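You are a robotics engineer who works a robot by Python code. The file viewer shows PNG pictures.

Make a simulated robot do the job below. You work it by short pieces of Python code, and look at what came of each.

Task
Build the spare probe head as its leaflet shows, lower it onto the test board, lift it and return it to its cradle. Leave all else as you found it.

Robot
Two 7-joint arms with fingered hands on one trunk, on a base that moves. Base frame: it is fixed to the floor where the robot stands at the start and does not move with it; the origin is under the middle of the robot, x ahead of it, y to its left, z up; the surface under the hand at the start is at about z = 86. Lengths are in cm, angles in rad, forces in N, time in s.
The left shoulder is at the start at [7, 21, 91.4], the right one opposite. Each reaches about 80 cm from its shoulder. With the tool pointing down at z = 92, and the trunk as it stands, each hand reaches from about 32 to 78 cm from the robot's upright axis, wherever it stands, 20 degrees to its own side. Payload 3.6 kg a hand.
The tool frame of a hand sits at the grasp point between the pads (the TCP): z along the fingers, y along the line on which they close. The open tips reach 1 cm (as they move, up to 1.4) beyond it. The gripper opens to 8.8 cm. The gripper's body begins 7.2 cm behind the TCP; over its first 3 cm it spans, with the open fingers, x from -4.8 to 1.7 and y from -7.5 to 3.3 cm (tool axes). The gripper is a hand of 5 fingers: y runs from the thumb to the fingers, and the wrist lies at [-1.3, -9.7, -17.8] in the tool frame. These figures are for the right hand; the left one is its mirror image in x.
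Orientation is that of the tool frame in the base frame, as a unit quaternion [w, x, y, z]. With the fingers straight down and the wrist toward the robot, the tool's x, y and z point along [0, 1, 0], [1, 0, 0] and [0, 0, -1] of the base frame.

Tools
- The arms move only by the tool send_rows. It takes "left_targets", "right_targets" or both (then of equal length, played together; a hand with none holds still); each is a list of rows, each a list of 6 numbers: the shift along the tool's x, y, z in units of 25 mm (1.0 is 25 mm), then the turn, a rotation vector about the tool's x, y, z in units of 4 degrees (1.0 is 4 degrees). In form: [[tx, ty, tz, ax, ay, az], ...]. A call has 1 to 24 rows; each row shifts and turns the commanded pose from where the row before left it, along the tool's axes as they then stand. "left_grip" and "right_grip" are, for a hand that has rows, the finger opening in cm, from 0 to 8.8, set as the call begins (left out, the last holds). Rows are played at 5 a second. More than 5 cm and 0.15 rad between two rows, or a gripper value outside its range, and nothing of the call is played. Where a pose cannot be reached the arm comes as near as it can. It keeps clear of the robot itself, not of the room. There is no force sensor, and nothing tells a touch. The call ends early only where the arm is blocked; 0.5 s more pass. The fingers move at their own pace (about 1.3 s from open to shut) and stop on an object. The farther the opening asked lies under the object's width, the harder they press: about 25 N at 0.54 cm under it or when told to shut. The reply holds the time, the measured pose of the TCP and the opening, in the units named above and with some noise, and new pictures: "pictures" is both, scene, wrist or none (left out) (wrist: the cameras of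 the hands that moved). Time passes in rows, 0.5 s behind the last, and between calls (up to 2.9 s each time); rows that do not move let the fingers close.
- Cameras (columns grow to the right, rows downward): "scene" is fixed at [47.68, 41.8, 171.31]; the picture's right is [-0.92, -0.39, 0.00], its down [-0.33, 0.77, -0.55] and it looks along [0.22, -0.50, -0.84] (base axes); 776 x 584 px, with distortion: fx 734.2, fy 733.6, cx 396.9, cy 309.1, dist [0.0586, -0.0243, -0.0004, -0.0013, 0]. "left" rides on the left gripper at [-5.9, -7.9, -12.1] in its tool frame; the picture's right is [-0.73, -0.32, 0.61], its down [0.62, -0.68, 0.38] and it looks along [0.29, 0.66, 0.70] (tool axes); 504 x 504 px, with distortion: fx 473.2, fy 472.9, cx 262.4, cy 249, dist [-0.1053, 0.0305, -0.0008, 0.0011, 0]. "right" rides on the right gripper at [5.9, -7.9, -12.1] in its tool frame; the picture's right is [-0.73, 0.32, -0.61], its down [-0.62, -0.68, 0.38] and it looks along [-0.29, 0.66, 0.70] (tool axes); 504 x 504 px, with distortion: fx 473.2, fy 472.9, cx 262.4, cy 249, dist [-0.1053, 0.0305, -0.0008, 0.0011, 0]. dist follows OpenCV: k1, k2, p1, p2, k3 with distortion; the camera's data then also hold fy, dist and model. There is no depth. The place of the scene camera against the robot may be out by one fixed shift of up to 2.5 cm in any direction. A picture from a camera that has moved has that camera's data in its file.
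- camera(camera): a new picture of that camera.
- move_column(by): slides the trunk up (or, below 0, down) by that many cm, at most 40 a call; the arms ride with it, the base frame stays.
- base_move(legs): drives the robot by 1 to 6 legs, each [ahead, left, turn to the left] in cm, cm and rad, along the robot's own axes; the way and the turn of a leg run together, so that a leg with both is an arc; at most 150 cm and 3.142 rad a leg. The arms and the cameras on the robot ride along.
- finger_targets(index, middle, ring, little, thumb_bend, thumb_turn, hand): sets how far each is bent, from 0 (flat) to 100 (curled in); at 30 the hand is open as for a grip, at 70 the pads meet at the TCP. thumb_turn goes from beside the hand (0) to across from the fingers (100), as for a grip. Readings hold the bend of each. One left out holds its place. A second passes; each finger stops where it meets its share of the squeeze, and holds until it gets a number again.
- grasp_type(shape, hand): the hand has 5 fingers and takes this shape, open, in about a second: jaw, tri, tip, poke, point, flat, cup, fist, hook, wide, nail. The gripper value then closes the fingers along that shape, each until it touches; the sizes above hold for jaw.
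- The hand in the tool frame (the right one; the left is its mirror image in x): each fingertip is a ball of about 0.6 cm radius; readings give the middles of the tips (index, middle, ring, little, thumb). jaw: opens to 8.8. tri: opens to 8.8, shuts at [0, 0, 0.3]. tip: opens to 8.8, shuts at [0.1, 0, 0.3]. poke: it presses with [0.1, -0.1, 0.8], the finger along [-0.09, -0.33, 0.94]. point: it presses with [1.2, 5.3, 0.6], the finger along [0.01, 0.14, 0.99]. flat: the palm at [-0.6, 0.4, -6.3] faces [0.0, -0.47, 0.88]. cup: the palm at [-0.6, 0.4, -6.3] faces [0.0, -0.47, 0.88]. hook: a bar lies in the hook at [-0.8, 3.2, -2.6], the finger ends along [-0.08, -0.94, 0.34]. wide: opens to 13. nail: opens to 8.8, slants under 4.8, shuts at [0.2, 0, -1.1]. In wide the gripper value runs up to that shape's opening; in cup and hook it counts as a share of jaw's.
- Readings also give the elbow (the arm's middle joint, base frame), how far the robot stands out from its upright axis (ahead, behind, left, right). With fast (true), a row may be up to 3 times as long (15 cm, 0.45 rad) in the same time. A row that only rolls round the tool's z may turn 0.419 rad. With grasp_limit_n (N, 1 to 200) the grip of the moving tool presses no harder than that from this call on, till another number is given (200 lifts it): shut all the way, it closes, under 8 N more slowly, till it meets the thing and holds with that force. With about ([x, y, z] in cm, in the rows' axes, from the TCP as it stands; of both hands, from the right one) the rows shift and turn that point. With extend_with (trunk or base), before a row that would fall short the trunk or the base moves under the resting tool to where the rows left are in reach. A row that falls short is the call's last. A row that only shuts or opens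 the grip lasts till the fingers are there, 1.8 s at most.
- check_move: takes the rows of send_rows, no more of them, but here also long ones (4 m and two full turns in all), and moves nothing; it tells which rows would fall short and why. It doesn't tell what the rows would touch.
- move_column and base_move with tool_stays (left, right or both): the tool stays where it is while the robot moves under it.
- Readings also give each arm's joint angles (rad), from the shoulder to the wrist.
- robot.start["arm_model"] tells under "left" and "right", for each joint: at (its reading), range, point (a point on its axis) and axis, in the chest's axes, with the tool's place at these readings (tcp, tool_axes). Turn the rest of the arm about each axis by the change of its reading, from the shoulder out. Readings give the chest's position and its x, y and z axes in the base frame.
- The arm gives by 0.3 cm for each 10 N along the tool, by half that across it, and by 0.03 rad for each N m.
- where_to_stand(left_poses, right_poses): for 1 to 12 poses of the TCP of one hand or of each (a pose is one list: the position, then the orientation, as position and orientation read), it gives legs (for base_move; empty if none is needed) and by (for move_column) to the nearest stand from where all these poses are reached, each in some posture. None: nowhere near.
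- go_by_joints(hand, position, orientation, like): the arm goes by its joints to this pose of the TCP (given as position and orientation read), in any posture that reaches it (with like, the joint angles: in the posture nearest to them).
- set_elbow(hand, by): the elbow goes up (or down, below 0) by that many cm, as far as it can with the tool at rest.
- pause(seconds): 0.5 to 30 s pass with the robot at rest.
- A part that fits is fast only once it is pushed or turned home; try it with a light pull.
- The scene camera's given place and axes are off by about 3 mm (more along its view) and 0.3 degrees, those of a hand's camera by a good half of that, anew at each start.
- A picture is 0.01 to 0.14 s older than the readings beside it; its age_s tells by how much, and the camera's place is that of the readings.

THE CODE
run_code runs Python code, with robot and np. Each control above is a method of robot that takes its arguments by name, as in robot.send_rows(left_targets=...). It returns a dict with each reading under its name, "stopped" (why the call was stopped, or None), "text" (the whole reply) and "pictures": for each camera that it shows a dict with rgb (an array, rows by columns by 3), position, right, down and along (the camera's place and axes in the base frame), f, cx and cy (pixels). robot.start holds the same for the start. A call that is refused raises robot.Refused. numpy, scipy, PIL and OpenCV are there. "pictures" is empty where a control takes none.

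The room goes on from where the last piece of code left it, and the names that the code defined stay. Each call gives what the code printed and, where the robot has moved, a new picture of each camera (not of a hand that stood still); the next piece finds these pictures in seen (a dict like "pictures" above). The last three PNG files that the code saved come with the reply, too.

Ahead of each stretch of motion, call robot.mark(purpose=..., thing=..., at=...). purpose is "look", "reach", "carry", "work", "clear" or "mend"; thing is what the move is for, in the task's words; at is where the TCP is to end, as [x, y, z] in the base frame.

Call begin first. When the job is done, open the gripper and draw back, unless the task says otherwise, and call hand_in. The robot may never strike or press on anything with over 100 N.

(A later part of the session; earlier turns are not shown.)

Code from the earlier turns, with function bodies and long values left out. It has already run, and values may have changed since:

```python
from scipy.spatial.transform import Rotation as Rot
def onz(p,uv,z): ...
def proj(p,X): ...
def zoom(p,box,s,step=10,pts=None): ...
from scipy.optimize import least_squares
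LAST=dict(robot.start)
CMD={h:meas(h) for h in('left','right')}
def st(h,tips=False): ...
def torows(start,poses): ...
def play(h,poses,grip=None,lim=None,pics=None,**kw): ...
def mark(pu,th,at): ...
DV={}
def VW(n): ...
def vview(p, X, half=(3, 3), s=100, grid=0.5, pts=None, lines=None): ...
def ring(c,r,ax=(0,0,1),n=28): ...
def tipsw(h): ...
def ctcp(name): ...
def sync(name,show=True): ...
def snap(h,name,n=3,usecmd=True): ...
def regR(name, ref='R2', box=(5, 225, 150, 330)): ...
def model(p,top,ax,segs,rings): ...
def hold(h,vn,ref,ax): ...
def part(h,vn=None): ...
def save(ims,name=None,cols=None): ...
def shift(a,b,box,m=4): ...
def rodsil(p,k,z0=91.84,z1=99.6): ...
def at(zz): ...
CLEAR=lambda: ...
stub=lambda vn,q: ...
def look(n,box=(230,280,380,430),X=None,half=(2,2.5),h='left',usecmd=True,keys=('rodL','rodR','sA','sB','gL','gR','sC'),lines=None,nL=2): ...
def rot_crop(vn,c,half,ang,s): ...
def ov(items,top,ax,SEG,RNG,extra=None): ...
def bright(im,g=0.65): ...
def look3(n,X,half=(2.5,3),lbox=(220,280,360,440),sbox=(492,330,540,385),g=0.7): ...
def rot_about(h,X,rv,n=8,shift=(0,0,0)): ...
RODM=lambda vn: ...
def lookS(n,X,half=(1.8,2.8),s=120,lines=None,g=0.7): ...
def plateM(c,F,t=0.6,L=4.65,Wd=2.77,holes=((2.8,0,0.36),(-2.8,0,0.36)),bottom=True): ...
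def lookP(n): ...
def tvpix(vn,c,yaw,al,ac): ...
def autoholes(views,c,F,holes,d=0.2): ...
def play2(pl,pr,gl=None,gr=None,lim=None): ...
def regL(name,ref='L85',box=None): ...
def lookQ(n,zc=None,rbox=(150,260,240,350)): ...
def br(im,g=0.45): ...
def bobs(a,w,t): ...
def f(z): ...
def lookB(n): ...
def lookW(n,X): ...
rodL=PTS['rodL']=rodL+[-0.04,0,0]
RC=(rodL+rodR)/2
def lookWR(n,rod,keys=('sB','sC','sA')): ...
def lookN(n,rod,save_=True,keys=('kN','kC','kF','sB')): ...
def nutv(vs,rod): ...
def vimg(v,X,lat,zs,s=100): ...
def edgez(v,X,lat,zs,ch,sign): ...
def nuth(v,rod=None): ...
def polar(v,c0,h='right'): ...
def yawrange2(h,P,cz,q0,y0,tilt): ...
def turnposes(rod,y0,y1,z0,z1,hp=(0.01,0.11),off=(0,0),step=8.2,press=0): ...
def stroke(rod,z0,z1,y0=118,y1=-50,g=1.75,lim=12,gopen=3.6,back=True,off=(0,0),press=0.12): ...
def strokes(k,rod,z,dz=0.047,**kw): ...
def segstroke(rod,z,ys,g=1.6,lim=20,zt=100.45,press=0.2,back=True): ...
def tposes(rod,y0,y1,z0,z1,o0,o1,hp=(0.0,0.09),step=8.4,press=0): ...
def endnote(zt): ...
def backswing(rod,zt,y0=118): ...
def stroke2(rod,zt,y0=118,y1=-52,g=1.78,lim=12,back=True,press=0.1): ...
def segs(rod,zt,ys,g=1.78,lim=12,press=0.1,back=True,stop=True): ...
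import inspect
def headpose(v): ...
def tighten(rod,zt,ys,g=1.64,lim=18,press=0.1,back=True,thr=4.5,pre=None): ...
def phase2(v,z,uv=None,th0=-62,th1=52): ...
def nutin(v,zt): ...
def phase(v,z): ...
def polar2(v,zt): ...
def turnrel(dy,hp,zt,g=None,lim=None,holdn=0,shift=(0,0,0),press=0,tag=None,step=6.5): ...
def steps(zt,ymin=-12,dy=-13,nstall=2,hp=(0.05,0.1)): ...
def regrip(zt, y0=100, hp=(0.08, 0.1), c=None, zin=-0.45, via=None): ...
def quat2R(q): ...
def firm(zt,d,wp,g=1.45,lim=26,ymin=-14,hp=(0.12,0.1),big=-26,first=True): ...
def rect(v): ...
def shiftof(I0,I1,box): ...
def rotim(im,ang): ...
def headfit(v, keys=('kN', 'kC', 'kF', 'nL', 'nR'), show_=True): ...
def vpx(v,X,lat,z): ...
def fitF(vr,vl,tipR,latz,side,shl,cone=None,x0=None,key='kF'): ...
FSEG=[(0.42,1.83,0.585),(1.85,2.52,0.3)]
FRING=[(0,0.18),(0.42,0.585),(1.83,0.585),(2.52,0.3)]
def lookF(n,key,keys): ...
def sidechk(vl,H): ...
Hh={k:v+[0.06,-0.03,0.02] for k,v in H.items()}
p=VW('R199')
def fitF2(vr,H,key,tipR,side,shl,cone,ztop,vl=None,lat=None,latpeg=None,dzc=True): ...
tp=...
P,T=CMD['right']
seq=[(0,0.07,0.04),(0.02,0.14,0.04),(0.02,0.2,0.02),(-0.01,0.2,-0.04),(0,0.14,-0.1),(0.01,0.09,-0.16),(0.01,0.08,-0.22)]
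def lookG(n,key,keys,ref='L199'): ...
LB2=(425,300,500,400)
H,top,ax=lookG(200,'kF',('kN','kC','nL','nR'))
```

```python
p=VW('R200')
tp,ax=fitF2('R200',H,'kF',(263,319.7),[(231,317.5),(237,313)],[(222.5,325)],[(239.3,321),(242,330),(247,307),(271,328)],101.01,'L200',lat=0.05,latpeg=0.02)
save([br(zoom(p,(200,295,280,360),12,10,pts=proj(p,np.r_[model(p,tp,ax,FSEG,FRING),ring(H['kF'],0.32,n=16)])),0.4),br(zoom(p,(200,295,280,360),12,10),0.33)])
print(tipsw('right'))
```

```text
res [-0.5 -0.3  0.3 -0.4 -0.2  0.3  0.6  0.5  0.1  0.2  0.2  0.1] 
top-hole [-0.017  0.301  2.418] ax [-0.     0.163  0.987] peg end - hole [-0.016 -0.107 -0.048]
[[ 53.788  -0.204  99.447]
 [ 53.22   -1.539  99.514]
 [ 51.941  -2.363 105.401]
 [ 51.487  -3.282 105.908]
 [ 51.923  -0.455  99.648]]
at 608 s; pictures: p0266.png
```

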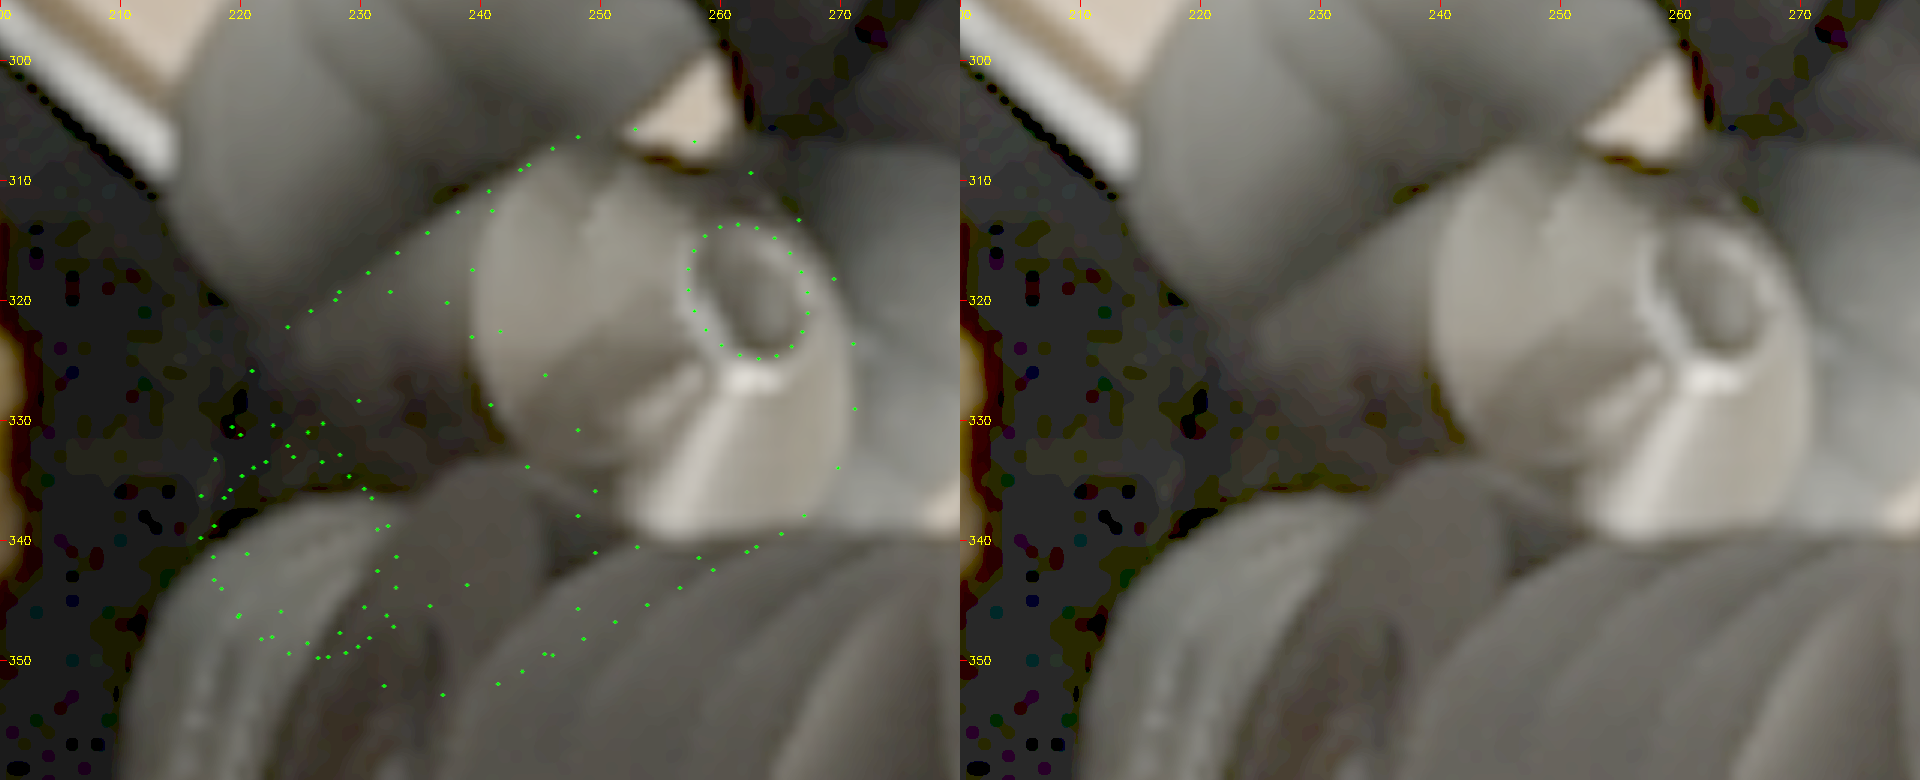

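```python
mark('mend','far steel fitting',[52.7,-0.7,100.6])
P,T=CMD['right']; d=np.array([0.0,-0.13,0.06])
play('right',[(P+d*0.6,T),(P+d,T)])
P=P+d
play('right',[(P,T),(P+[0,0,0.05],T),(P+[0,0.03,0.3],T),(P+[0,0.05,0.6],T),(P+[0,0.06,0.8],T)],grip=0.82)
H,top,ax=lookG(201,'kF',('kN','kC','nL','nR')); st('right',True)
```

```text
shift -0.23 -0.83 q 0.97
kN [0.03 0.12] r 0.32
kC [-0.02  0.1 ] r 0.42
nL [0.   0.04] r 0.37
nR [-0.03  0.11] r 0.37
head shift [-0.008  0.084] dyaw -0.63
R201 tcp [ 52.642  -0.594 100.456] yaw -15.7 off [-0.322  0.035  0.148] [-0.05 -0.09 -0.14] reading-cam [ 0.138 -0.126  0.034]
peg-hole [ 0.127 -0.063  0.536] [-0.06   0.066  0.996] top [ 52.862  -0.466 101.626]
right t 610.7 p [ 52.78  -0.72 100.49] yaw -15.5 err [-0.183 -0.091  0.183] rot [-0.08 -0.05  0.02] w 0.97 q [2.311, 0.176, -2.084, 1.702, 1.613, -1.267, 1.681] cz 107.08
  tips [[0.68, 0.99, 0.27], [-0.83, 0.98, 0.4], [-2.11, -0.25, -5.44], [-3.16, -0.56, -5.9], [-0.05, -1.12, 0.14]] bend [66.0, 67.0, 100.0, 100.0, 65.0, 100.0]
at 611 s; pictures: scene, right, p0267.png
```

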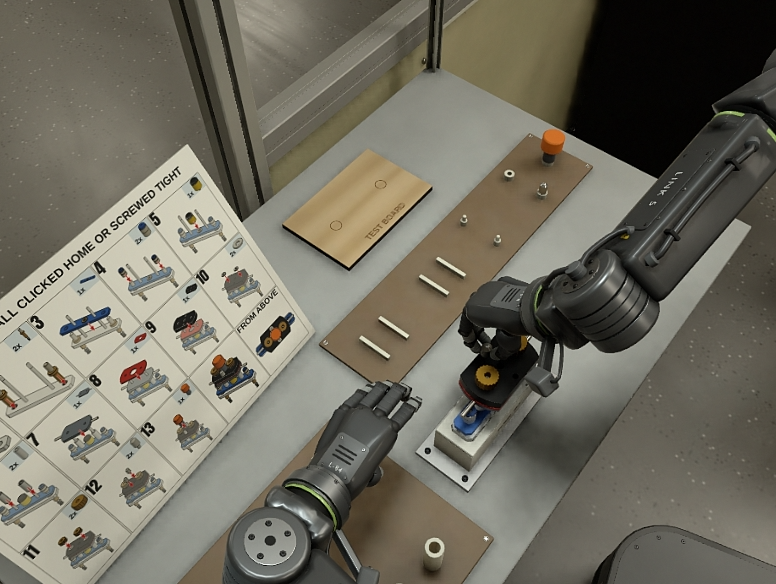

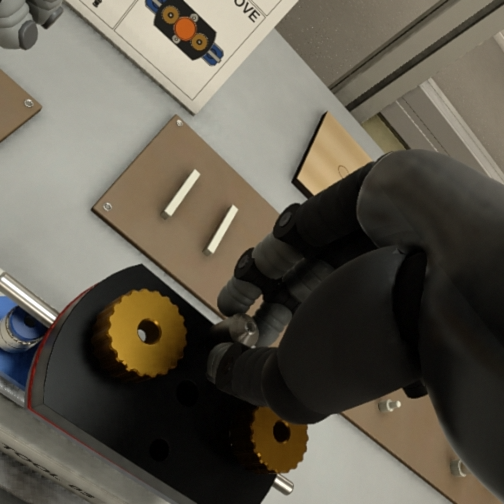

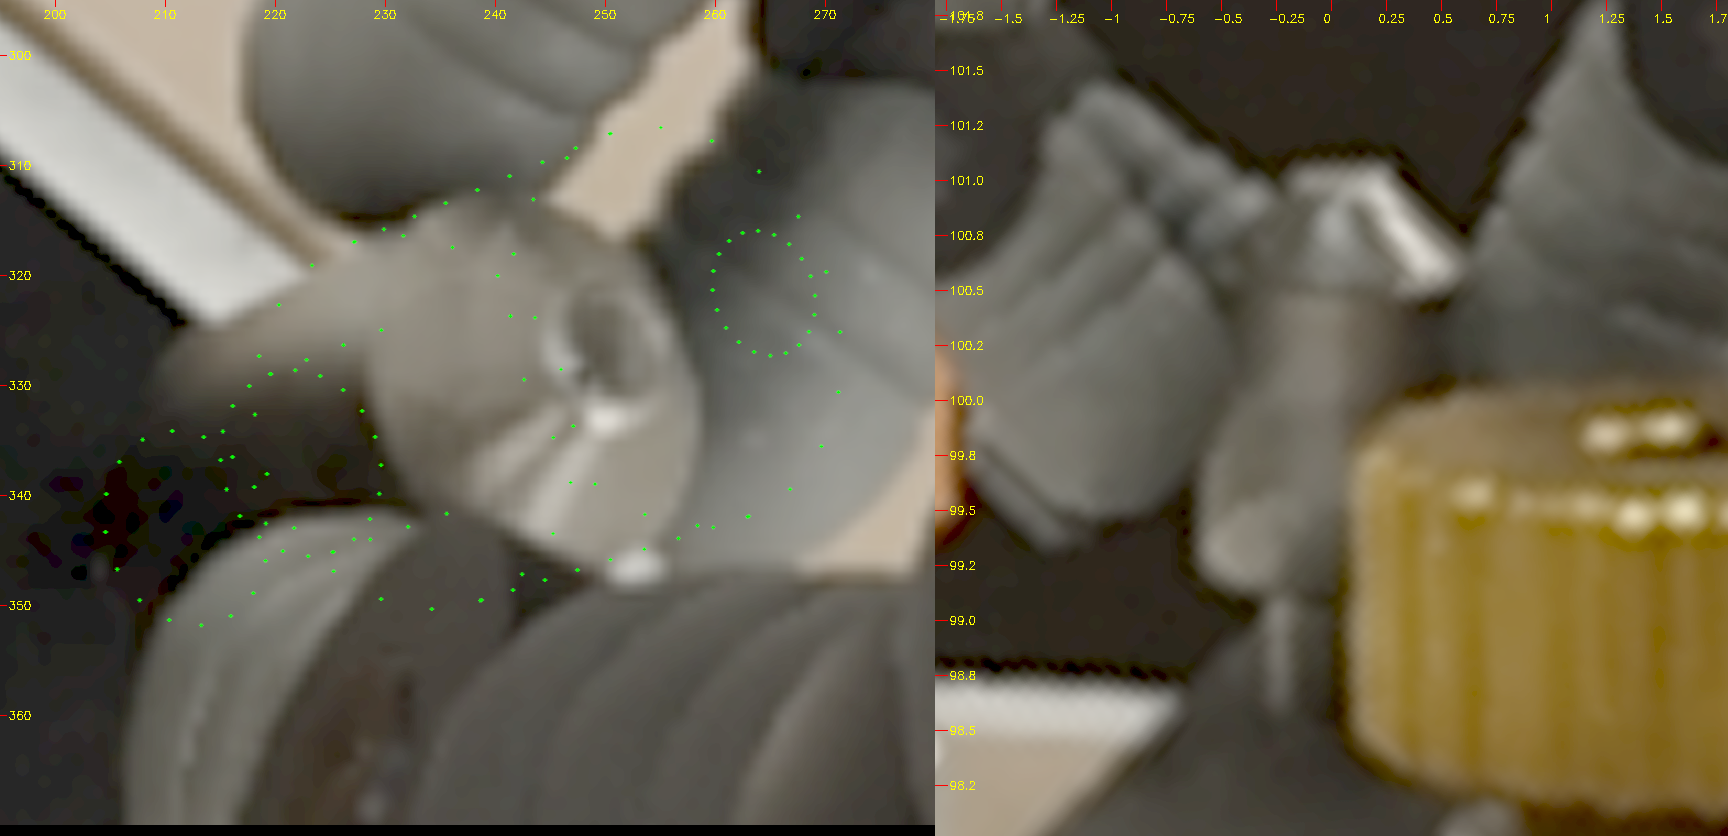

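```python
p=VW('R201')
tp,ax=fitF2('R201',H,'kF',(250.5,326.3),[(216,324),(224,319.5)],[(208.3,330)],[(228.3,326),(231,337.5),(241,312.5),(258.7,335),(254,318)],101.02,'L201',lat=0.02,latpeg=-0.01)
def stretch(im,lo,hi): return np.clip((im.astype(np.float32)-lo)/(hi-lo)*255,0,255).astype(np.uint8)
def avg(h,n=24):
    return np.mean([robot.camera(camera=h)['pictures'][h]['rgb'].astype(np.float32) for i in range(n)],0)
A=avg('right'); 
save([br(zoom(p,(190,300,270,365),12,10,pts=proj(p,np.r_[model(p,tp,ax,FSEG,FRING),ring(H['kF'],0.32,n=16)])),0.4),zoom(stretch(A,0,14),(190,320,230,360),19,5,pts=proj(p,ring(H['kF'],0.32,n=16)))])
B=avg('left'); q=dict(VW('L201')); q['rgb']=stretch(B,0,50)
save([vview(q,Hh['kF']+[0,0,0.3],(1.0,0.8),450,0.25,lines=[ring(Hh['kF'],0.32,n=12)])])
```

```text
res [ 0.2 -0.3 -0.   0.5 -0.2  0.3  0.1  0.7  0.3  0.5  0.3  0.6  0.9] 
top-hole [-0.032  0.158  2.419] ax [-0.02   0.092  0.996] peg end - hole [ 0.018 -0.072 -0.07 ]
at 611 s; pictures: p0268.png, p0269.png
```

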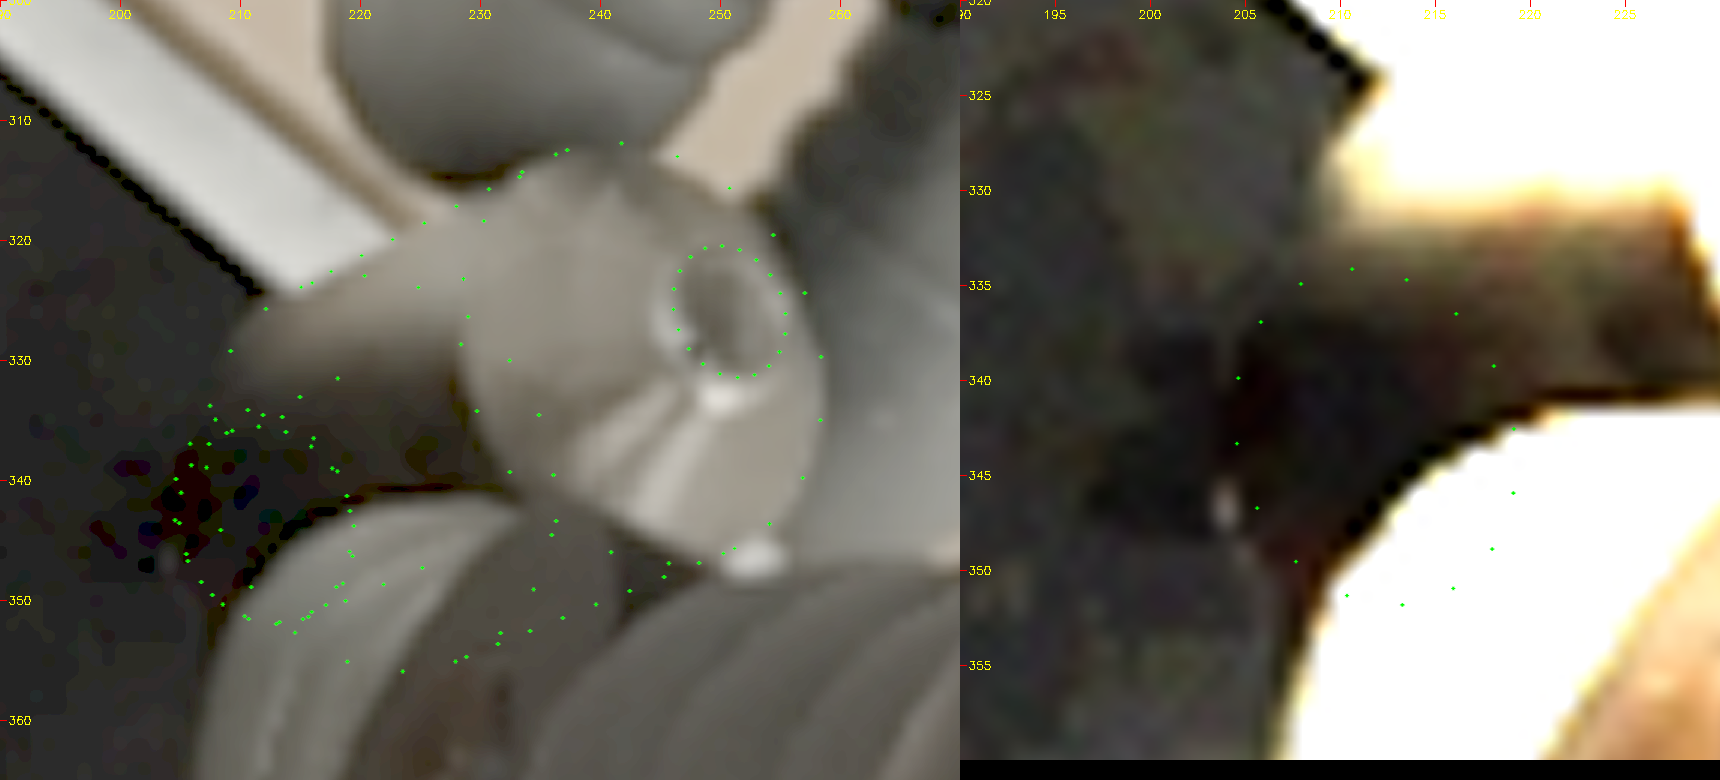

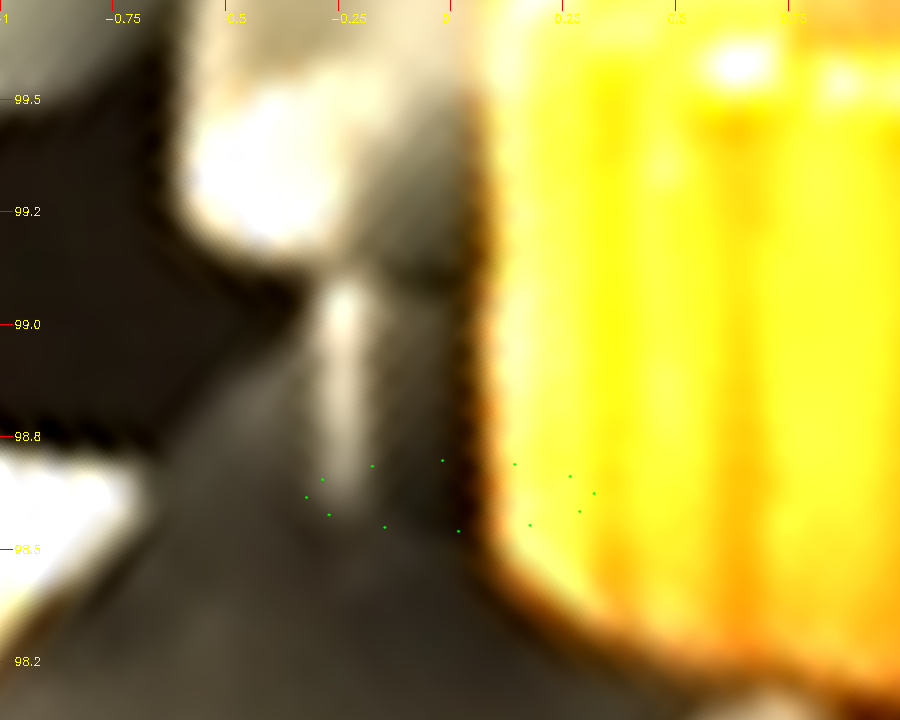

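```python
P,T=CMD['right']; P=P+[0.06,-0.03,0.05]; c=P+T@np.array([0.04,0.18,0.3])
ps=[(P,T)]*3
for a,dz in ((-2,0.05),(-6,0.13),(-10,0.22),(-13,0.3),(-14,0.36)):
    Rz=Rot.from_euler('z',a,degrees=True).as_matrix(); ps.append((c+Rz@(P-c)-[0,0,dz],Rz@T))
r=robot.check_move(right_targets=torows(CMD['right'],ps)); print(r['text'][:300])
mark('work','far steel fitting',[52.8,-0.6,100.1])
play('right',ps,grip=0.26,lim=12)
H,top,ax=lookG(202,'kF',('kN','kC','nL','nR')); st('right',True)
```

```text
every row is in reach
right fingertips at the last pose, as now bent (base frame): [[54.0, -0.6, 99.9], [53.1, -1.8, 99.9], [51.6, -2.1, 105.8], [50.9, -3.0, 106.3], [51.8, -0.2, 100.0]]
shift -1.21 -0.28 q 0.98
kN [0.05 0.12] r 0.32
kC [-0.01  0.11] r 0.42
nL [-0.01  0.07] r 0.33
nR [-0.01  0.15] r 0.37
head shift [0.005 0.112] dyaw -0.29
R202 tcp [ 52.663  -0.551 100.28 ] yaw -29.9 off [-0.371  0.065  0.283] [-0.01  0.1  -0.32] reading-cam [ 0.067 -0.159  0.2  ]
peg-hole [ 0.108 -0.148  0.359] [-0.039  0.078  0.996] top [ 52.911  -0.482 101.45 ]
right t 612.8 p [ 52.73  -0.71 100.48] yaw -29.8 err [-0.304 -0.094  0.483] rot [ 0.09  0.25 -0.31] w 0.68 q [2.344, 0.059, -2.162, 1.607, 1.747, -1.333, 1.843] cz 107.26
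  tips [[0.89, 1.14, 0.3], [-0.82, 0.27, 0.16], [-2.14, -0.34, -5.52], [-3.13, -0.45, -5.92], [0.01, -0.6, 0.14]] bend [66.0, 71.0, 100.0, 100.0, 67.0, 100.0]
at 613 s; pictures: scene, right, p0270.png
```

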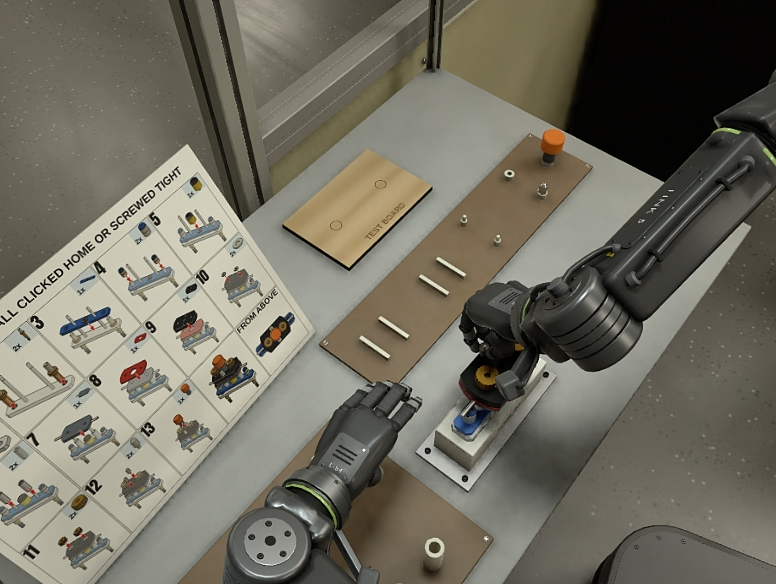

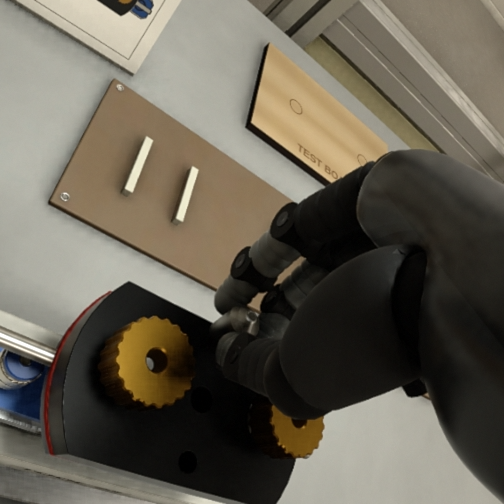

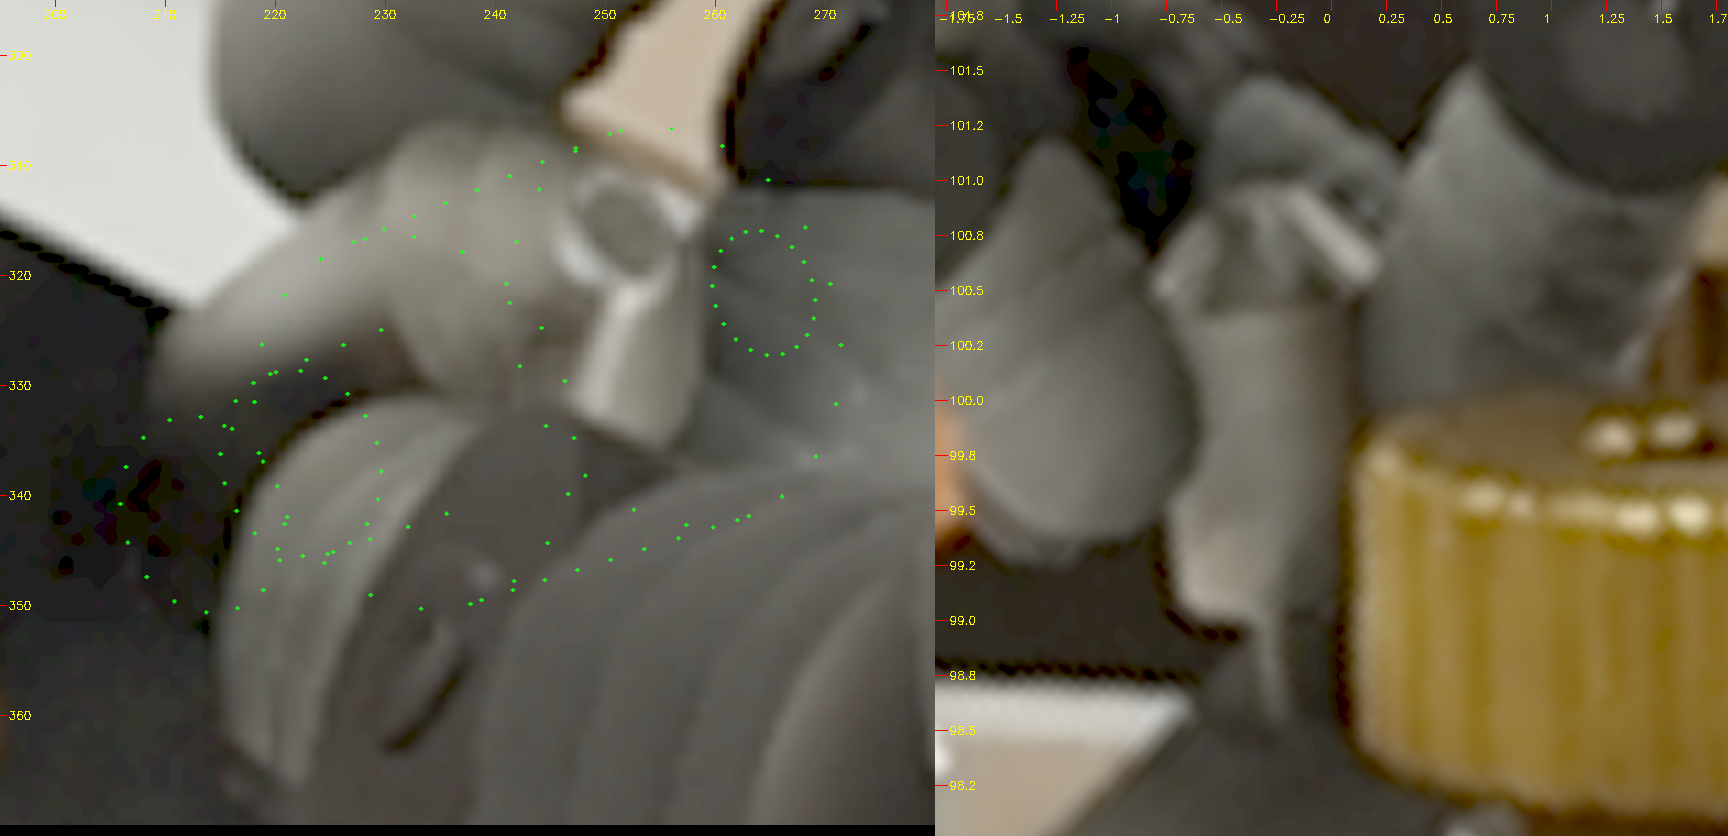

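```python
p=VW('R202')
tp,ax=fitF2('R202',H,'kF',(252,315.3),[(214,322),(222,315.3),(228,310.5)],[(208.2,330)],[(229.7,316),(232,326),(236,306),(259,322),(256,335)],100.93,'L202',lat=-0.33,latpeg=-0.03)
P,T=ctcp('R202'); tips=P+np.array(LAST['right_fingertips'])[[0,1,4]]@T.T; zb=tips[:,2].mean(); g=tp-ax*(tp[2]-zb)/ax[2]
print('axis at ball height, in hand',T.T@(g-P),'rel hole',g-H['kF']); print(np.array(LAST['right_fingertips'])[[0,1,4]])
save([br(zoom(p,(190,295,270,365),12,10,pts=proj(p,np.r_[model(p,tp,ax,FSEG,FRING),ring(H['kF'],0.32,n=16)])),0.4)])
save([br(vview(VW(v),rodL+[0,0,1.0],(1.8,2.0),130,0.25),0.5) for v in ['L119','L120','L121','L122']])
```

```text
res [-0.   0.3  0.   0.2  0.   0.2  0.3  0.6  0.1  0.1  0.2  0.5  0.1  0.6] 
top-hole [0.33  0.103 2.33 ] ax [0.132 0.068 0.989] peg end - hole [-0.    -0.068 -0.142]
axis at ball height, in hand [0.294 0.361 0.187] rel hole [0.216 0.044 1.479]
[[ 0.89  1.14  0.3 ]
 [-0.82  0.27  0.16]
 [ 0.01 -0.6   0.14]]
at 613 s; pictures: p0271.png, p0272.png
```

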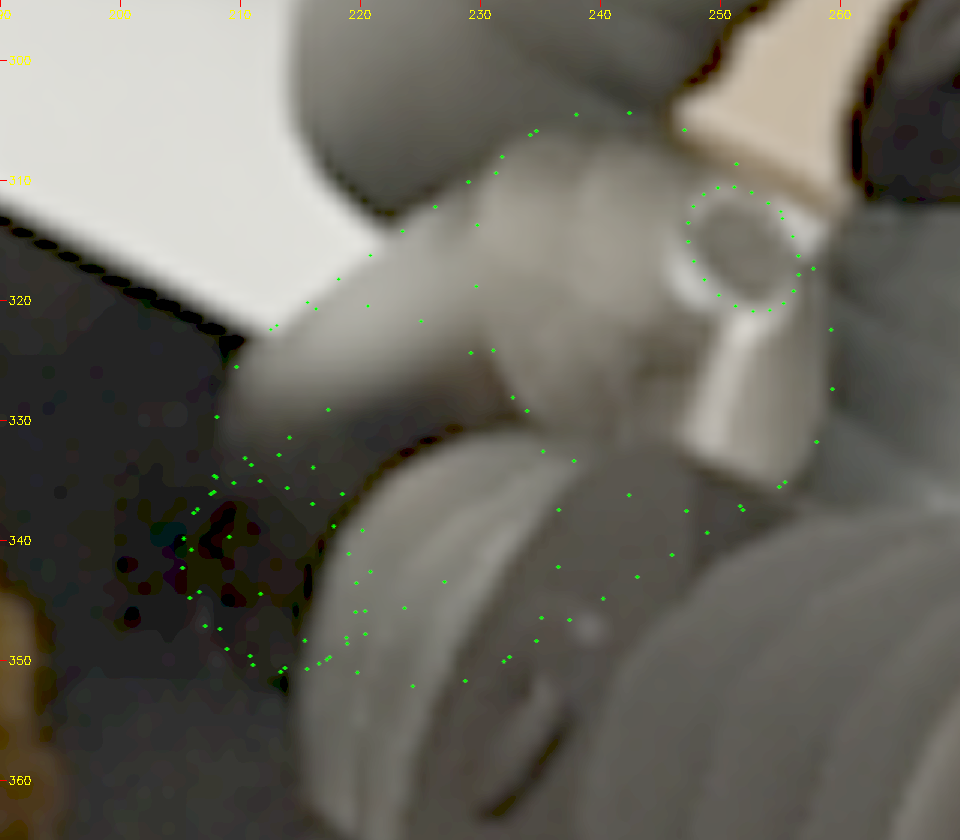

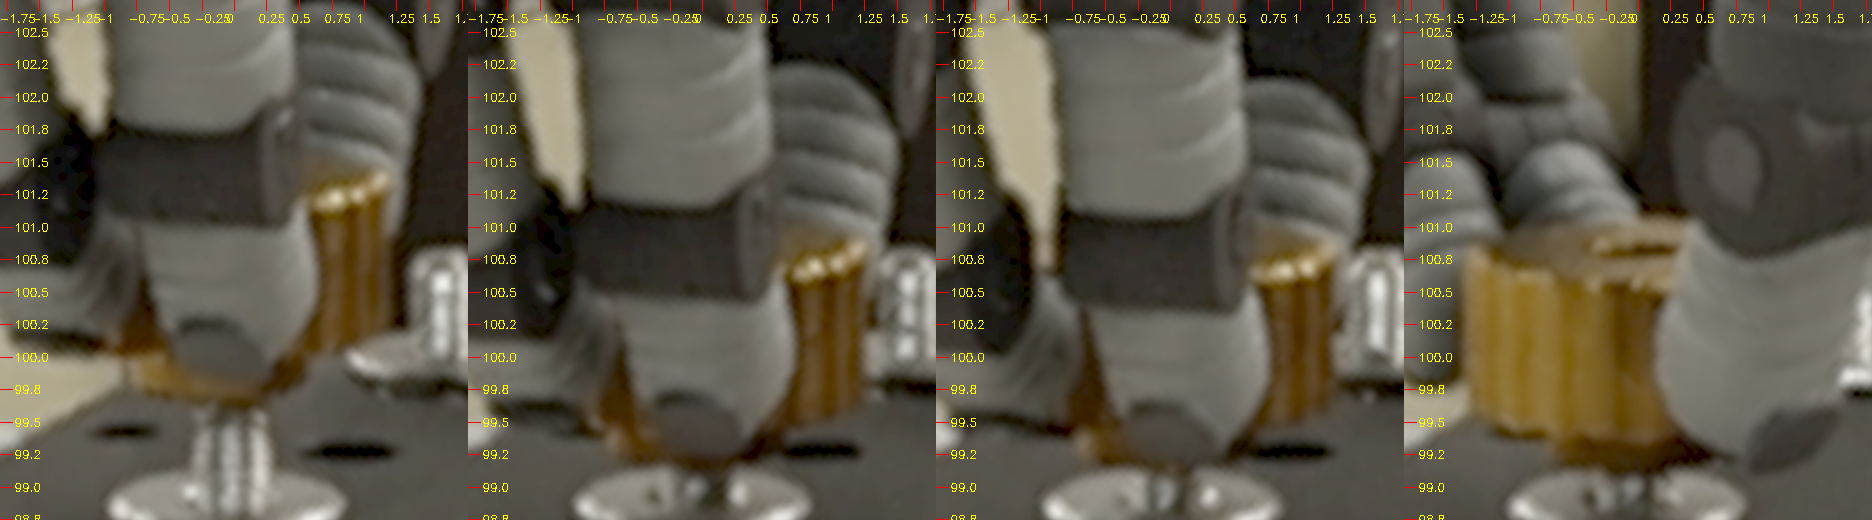

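```python
hold('right','R202',tp,ax)
P,T=CMD['right']; d=np.array([-0.23,-0.13,0])
play('right',[(P+d*0.4,T),(P+d*0.8,T),(P+d+[0,0,-0.03],T),(P+d+[0,0,-0.12],T),(P+d+[0,0,-0.25],T)])
H,top,ax=lookG(203,'kF',('kN','kC','nL','nR')); st('right',True)
```

```text
held (array([ 0.36 ,  0.428, -0.669]), array([ 0.077,  0.079, -0.994]))
shift -1.61 -0.61 q 0.96
kN [0.01 0.13] r 0.32
kC [-0.05  0.11] r 0.42
nL [-0.04  0.1 ] r 0.33
nR [0.1  0.09] r 0.41
head shift [-0.028  0.111] dyaw -0.13
R203 tcp [ 52.419  -0.685 100.139] yaw -30.0 off [-0.385  0.061  0.392] [-0.04 -0.08 -0.41] reading-cam [ 0.161 -0.125  0.201]
peg-hole [-0.206 -0.208 -0.282] [0.129 0.069 0.989] top [ 52.985  -0.559 100.791]
right t 614.4 p [ 52.58  -0.81 100.34] yaw -30.0 err [-0.224 -0.064  0.593] rot [ 0.   -0.07 -0.45] w 0.45 q [2.347, 0.066, -2.162, 1.625, 1.74, -1.33, 1.857] cz 107.26
  tips [[0.82, 1.17, 0.39], [-0.82, 0.27, 0.16], [-2.14, -0.34, -5.52], [-3.13, -0.45, -5.92], [-0.01, -0.46, 0.13]] bend [64.0, 71.0, 100.0, 100.0, 68.0, 100.0]
at 614 s; pictures: scene, p0273.png
```

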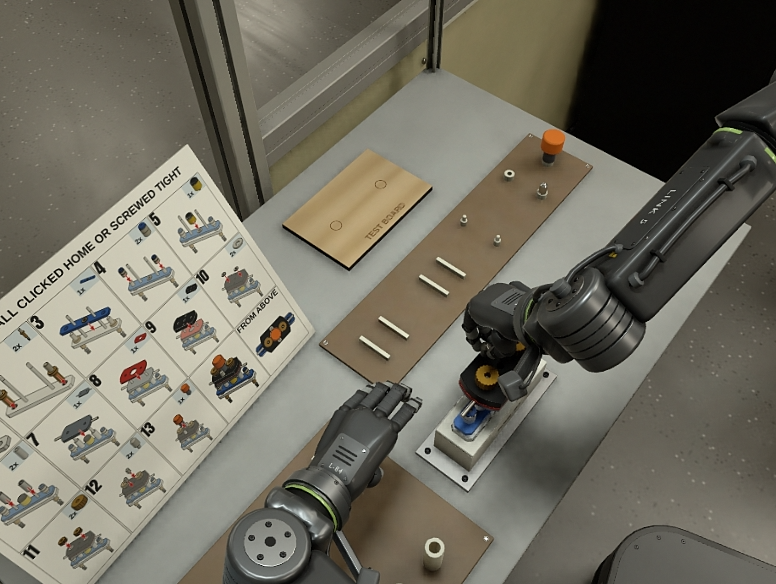

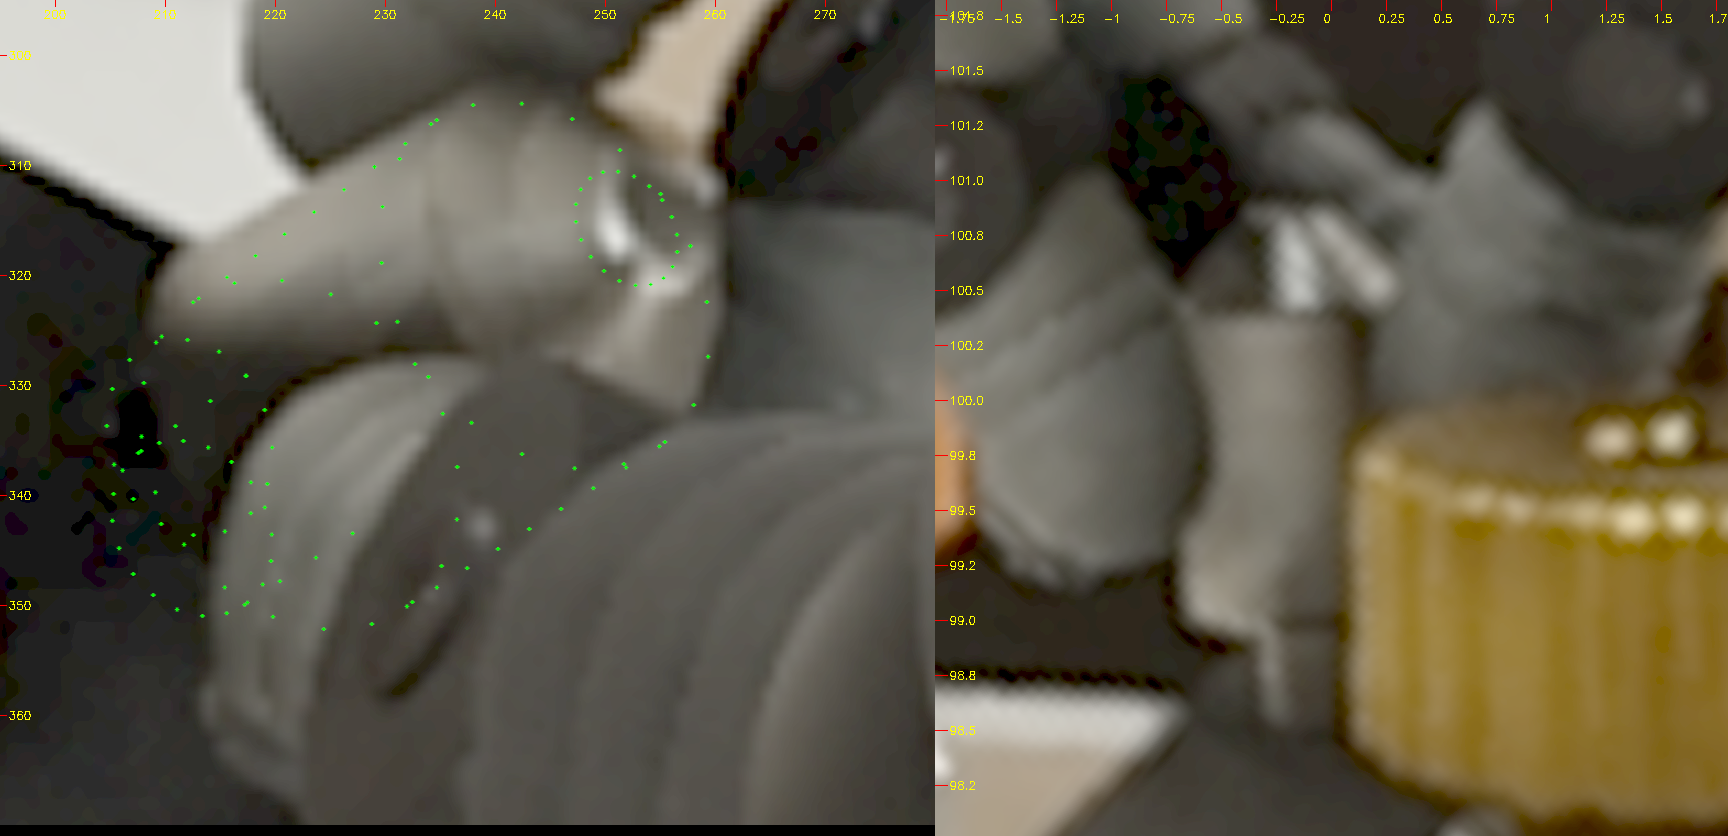

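```python
p=VW('R203')
tp,ax=fitF2('R203',H,'kF',(255.2,314.5),[(214,316.5),(224,311),(232,306.5)],[(208,324)],[(233.5,315),(236,325),(243,303),(261.3,318),(259,330)],100.85,'L203',lat=-0.21,latpeg=-0.02)
P,T=ctcp('R203'); tips=P+np.array(LAST['right_fingertips'])[[0,1,4]]@T.T; zb=tips[:,2].mean(); g=tp-ax*(tp[2]-zb)/ax[2]
print('axis at ball height, in hand',T.T@(g-P),'rel hole',g-H['kF']); print(np.array(LAST['right_fingertips'])[[0,1,4]])
save([br(zoom(p,(190,295,270,365),12,10,pts=proj(p,np.r_[model(p,tp,ax,FSEG,FRING),ring(H['kF'],0.32,n=16)])),0.4)])
save([br(vview(VW(v),np.r_[RC[:2],95],(6,7),55,0.5),0.6) for v in ['L199','L203']])
```

```text
res [ 0.3 -0.2 -0.2  0.9 -0.   0.   0.1  0.2  0.6  0.1  0.3  1.2  1.1  0.2] 
top-hole [ 0.166 -0.151  2.243] ax [ 0.066 -0.018  0.998] peg end - hole [ 0.001 -0.106 -0.251]
axis at ball height, in hand [0.312 0.466 0.212] rel hole [ 0.104 -0.134  1.313]
[[ 0.82  1.17  0.39]
 [-0.82  0.27  0.16]
 [-0.01 -0.46  0.13]]
at 614 s; pictures: p0274.png, p0275.png
```

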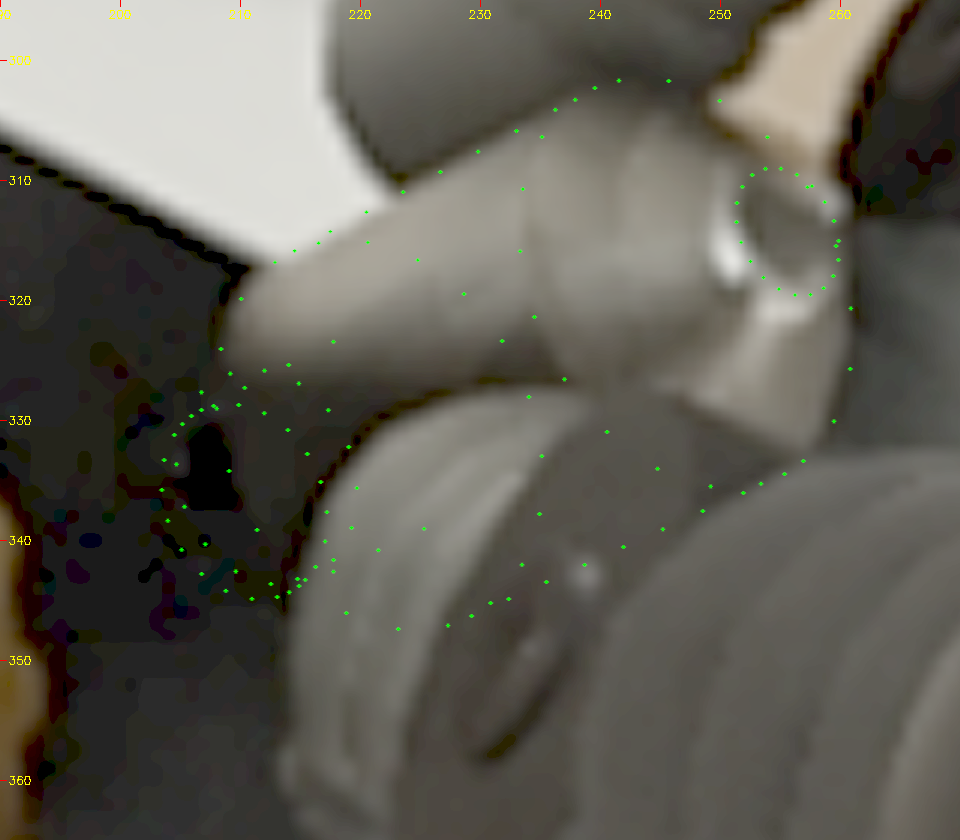

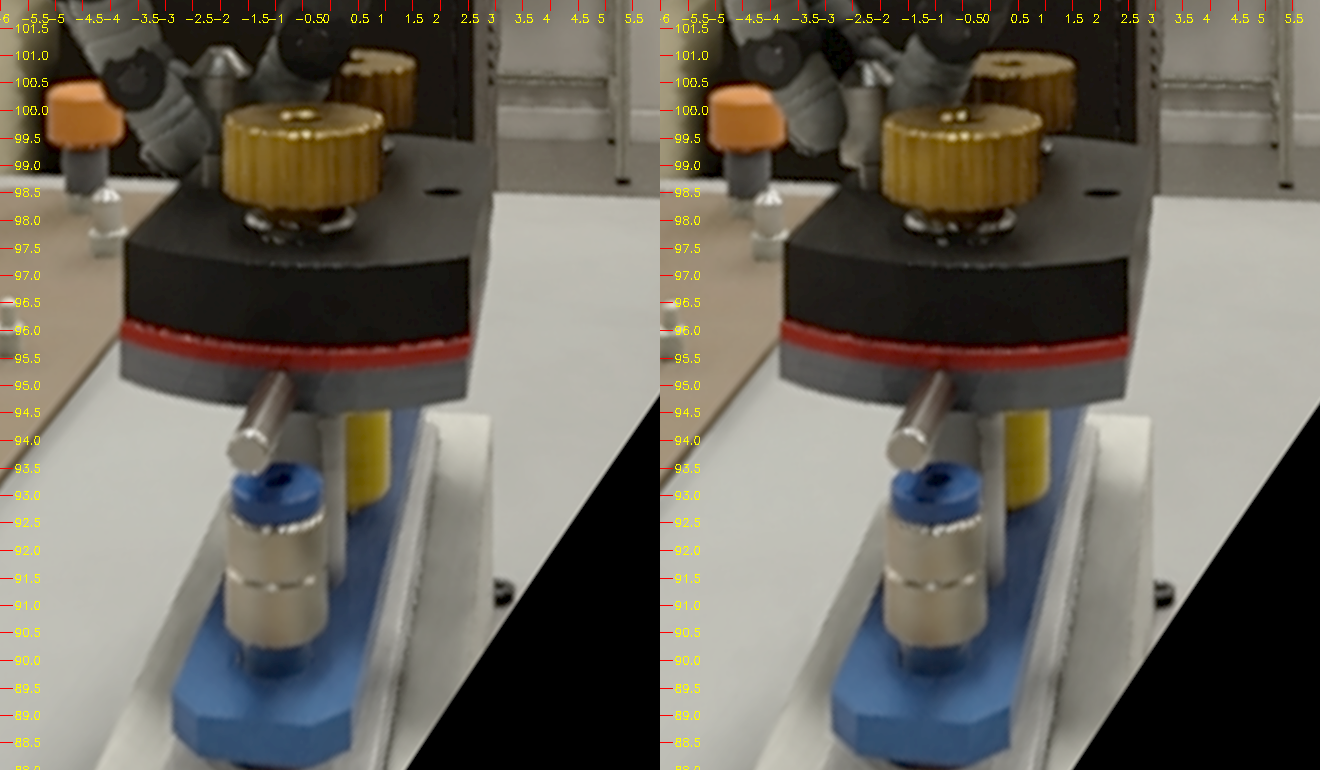

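```python
hold('right','R203',tp,ax)
P,T=CMD['right']; d=np.array([-0.15,0.03,0])
play('right',[(P+d*0.6,T),(P+d+[0,0,-0.05],T),(P+d+[0,0,-0.17],T),(P+d+[0,0,-0.3],T),(P+d+[0,0,-0.4],T)])
H,top,ax=lookG(204,'kF',('kN','kC','nL')); st('right',True)
```

```text
held (array([ 0.284,  0.529, -0.717]), array([-0.03 ,  0.068, -0.997]))
shift -2.07 -0.31 q 0.97
kN [-0.    0.13] r 0.32
kC [-0.08  0.12] r 0.42
nL [-0.08  0.09] r 0.33
head shift [-0.055  0.113] dyaw -0.09
R204 tcp [52.298 -0.616 99.881] yaw -30.0 off [-0.356  0.1    0.533] [-0.06 -0.16 -0.42] reading-cam [ 0.102 -0.094  0.199]
peg-hole [-0.091 -0.041 -0.509] [ 0.065 -0.018  0.998] top [ 52.913  -0.605 100.585]
right t 615.7 p [ 52.4   -0.71 100.08] yaw -30.0 err [-0.254  0.006  0.733] rot [-0.1  -0.13 -0.45] w 0.66 q [2.344, 0.063, -2.162, 1.628, 1.735, -1.33, 1.868] cz 107.27
  tips [[0.8, 1.04, 0.3], [-0.66, 0.29, 0.21], [-2.14, -0.34, -5.52], [-3.13, -0.45, -5.92], [-0.01, -0.46, 0.13]] bend [66.0, 71.0, 100.0, 100.0, 68.0, 100.0]
at 616 s; pictures: scene, p0276.png
```

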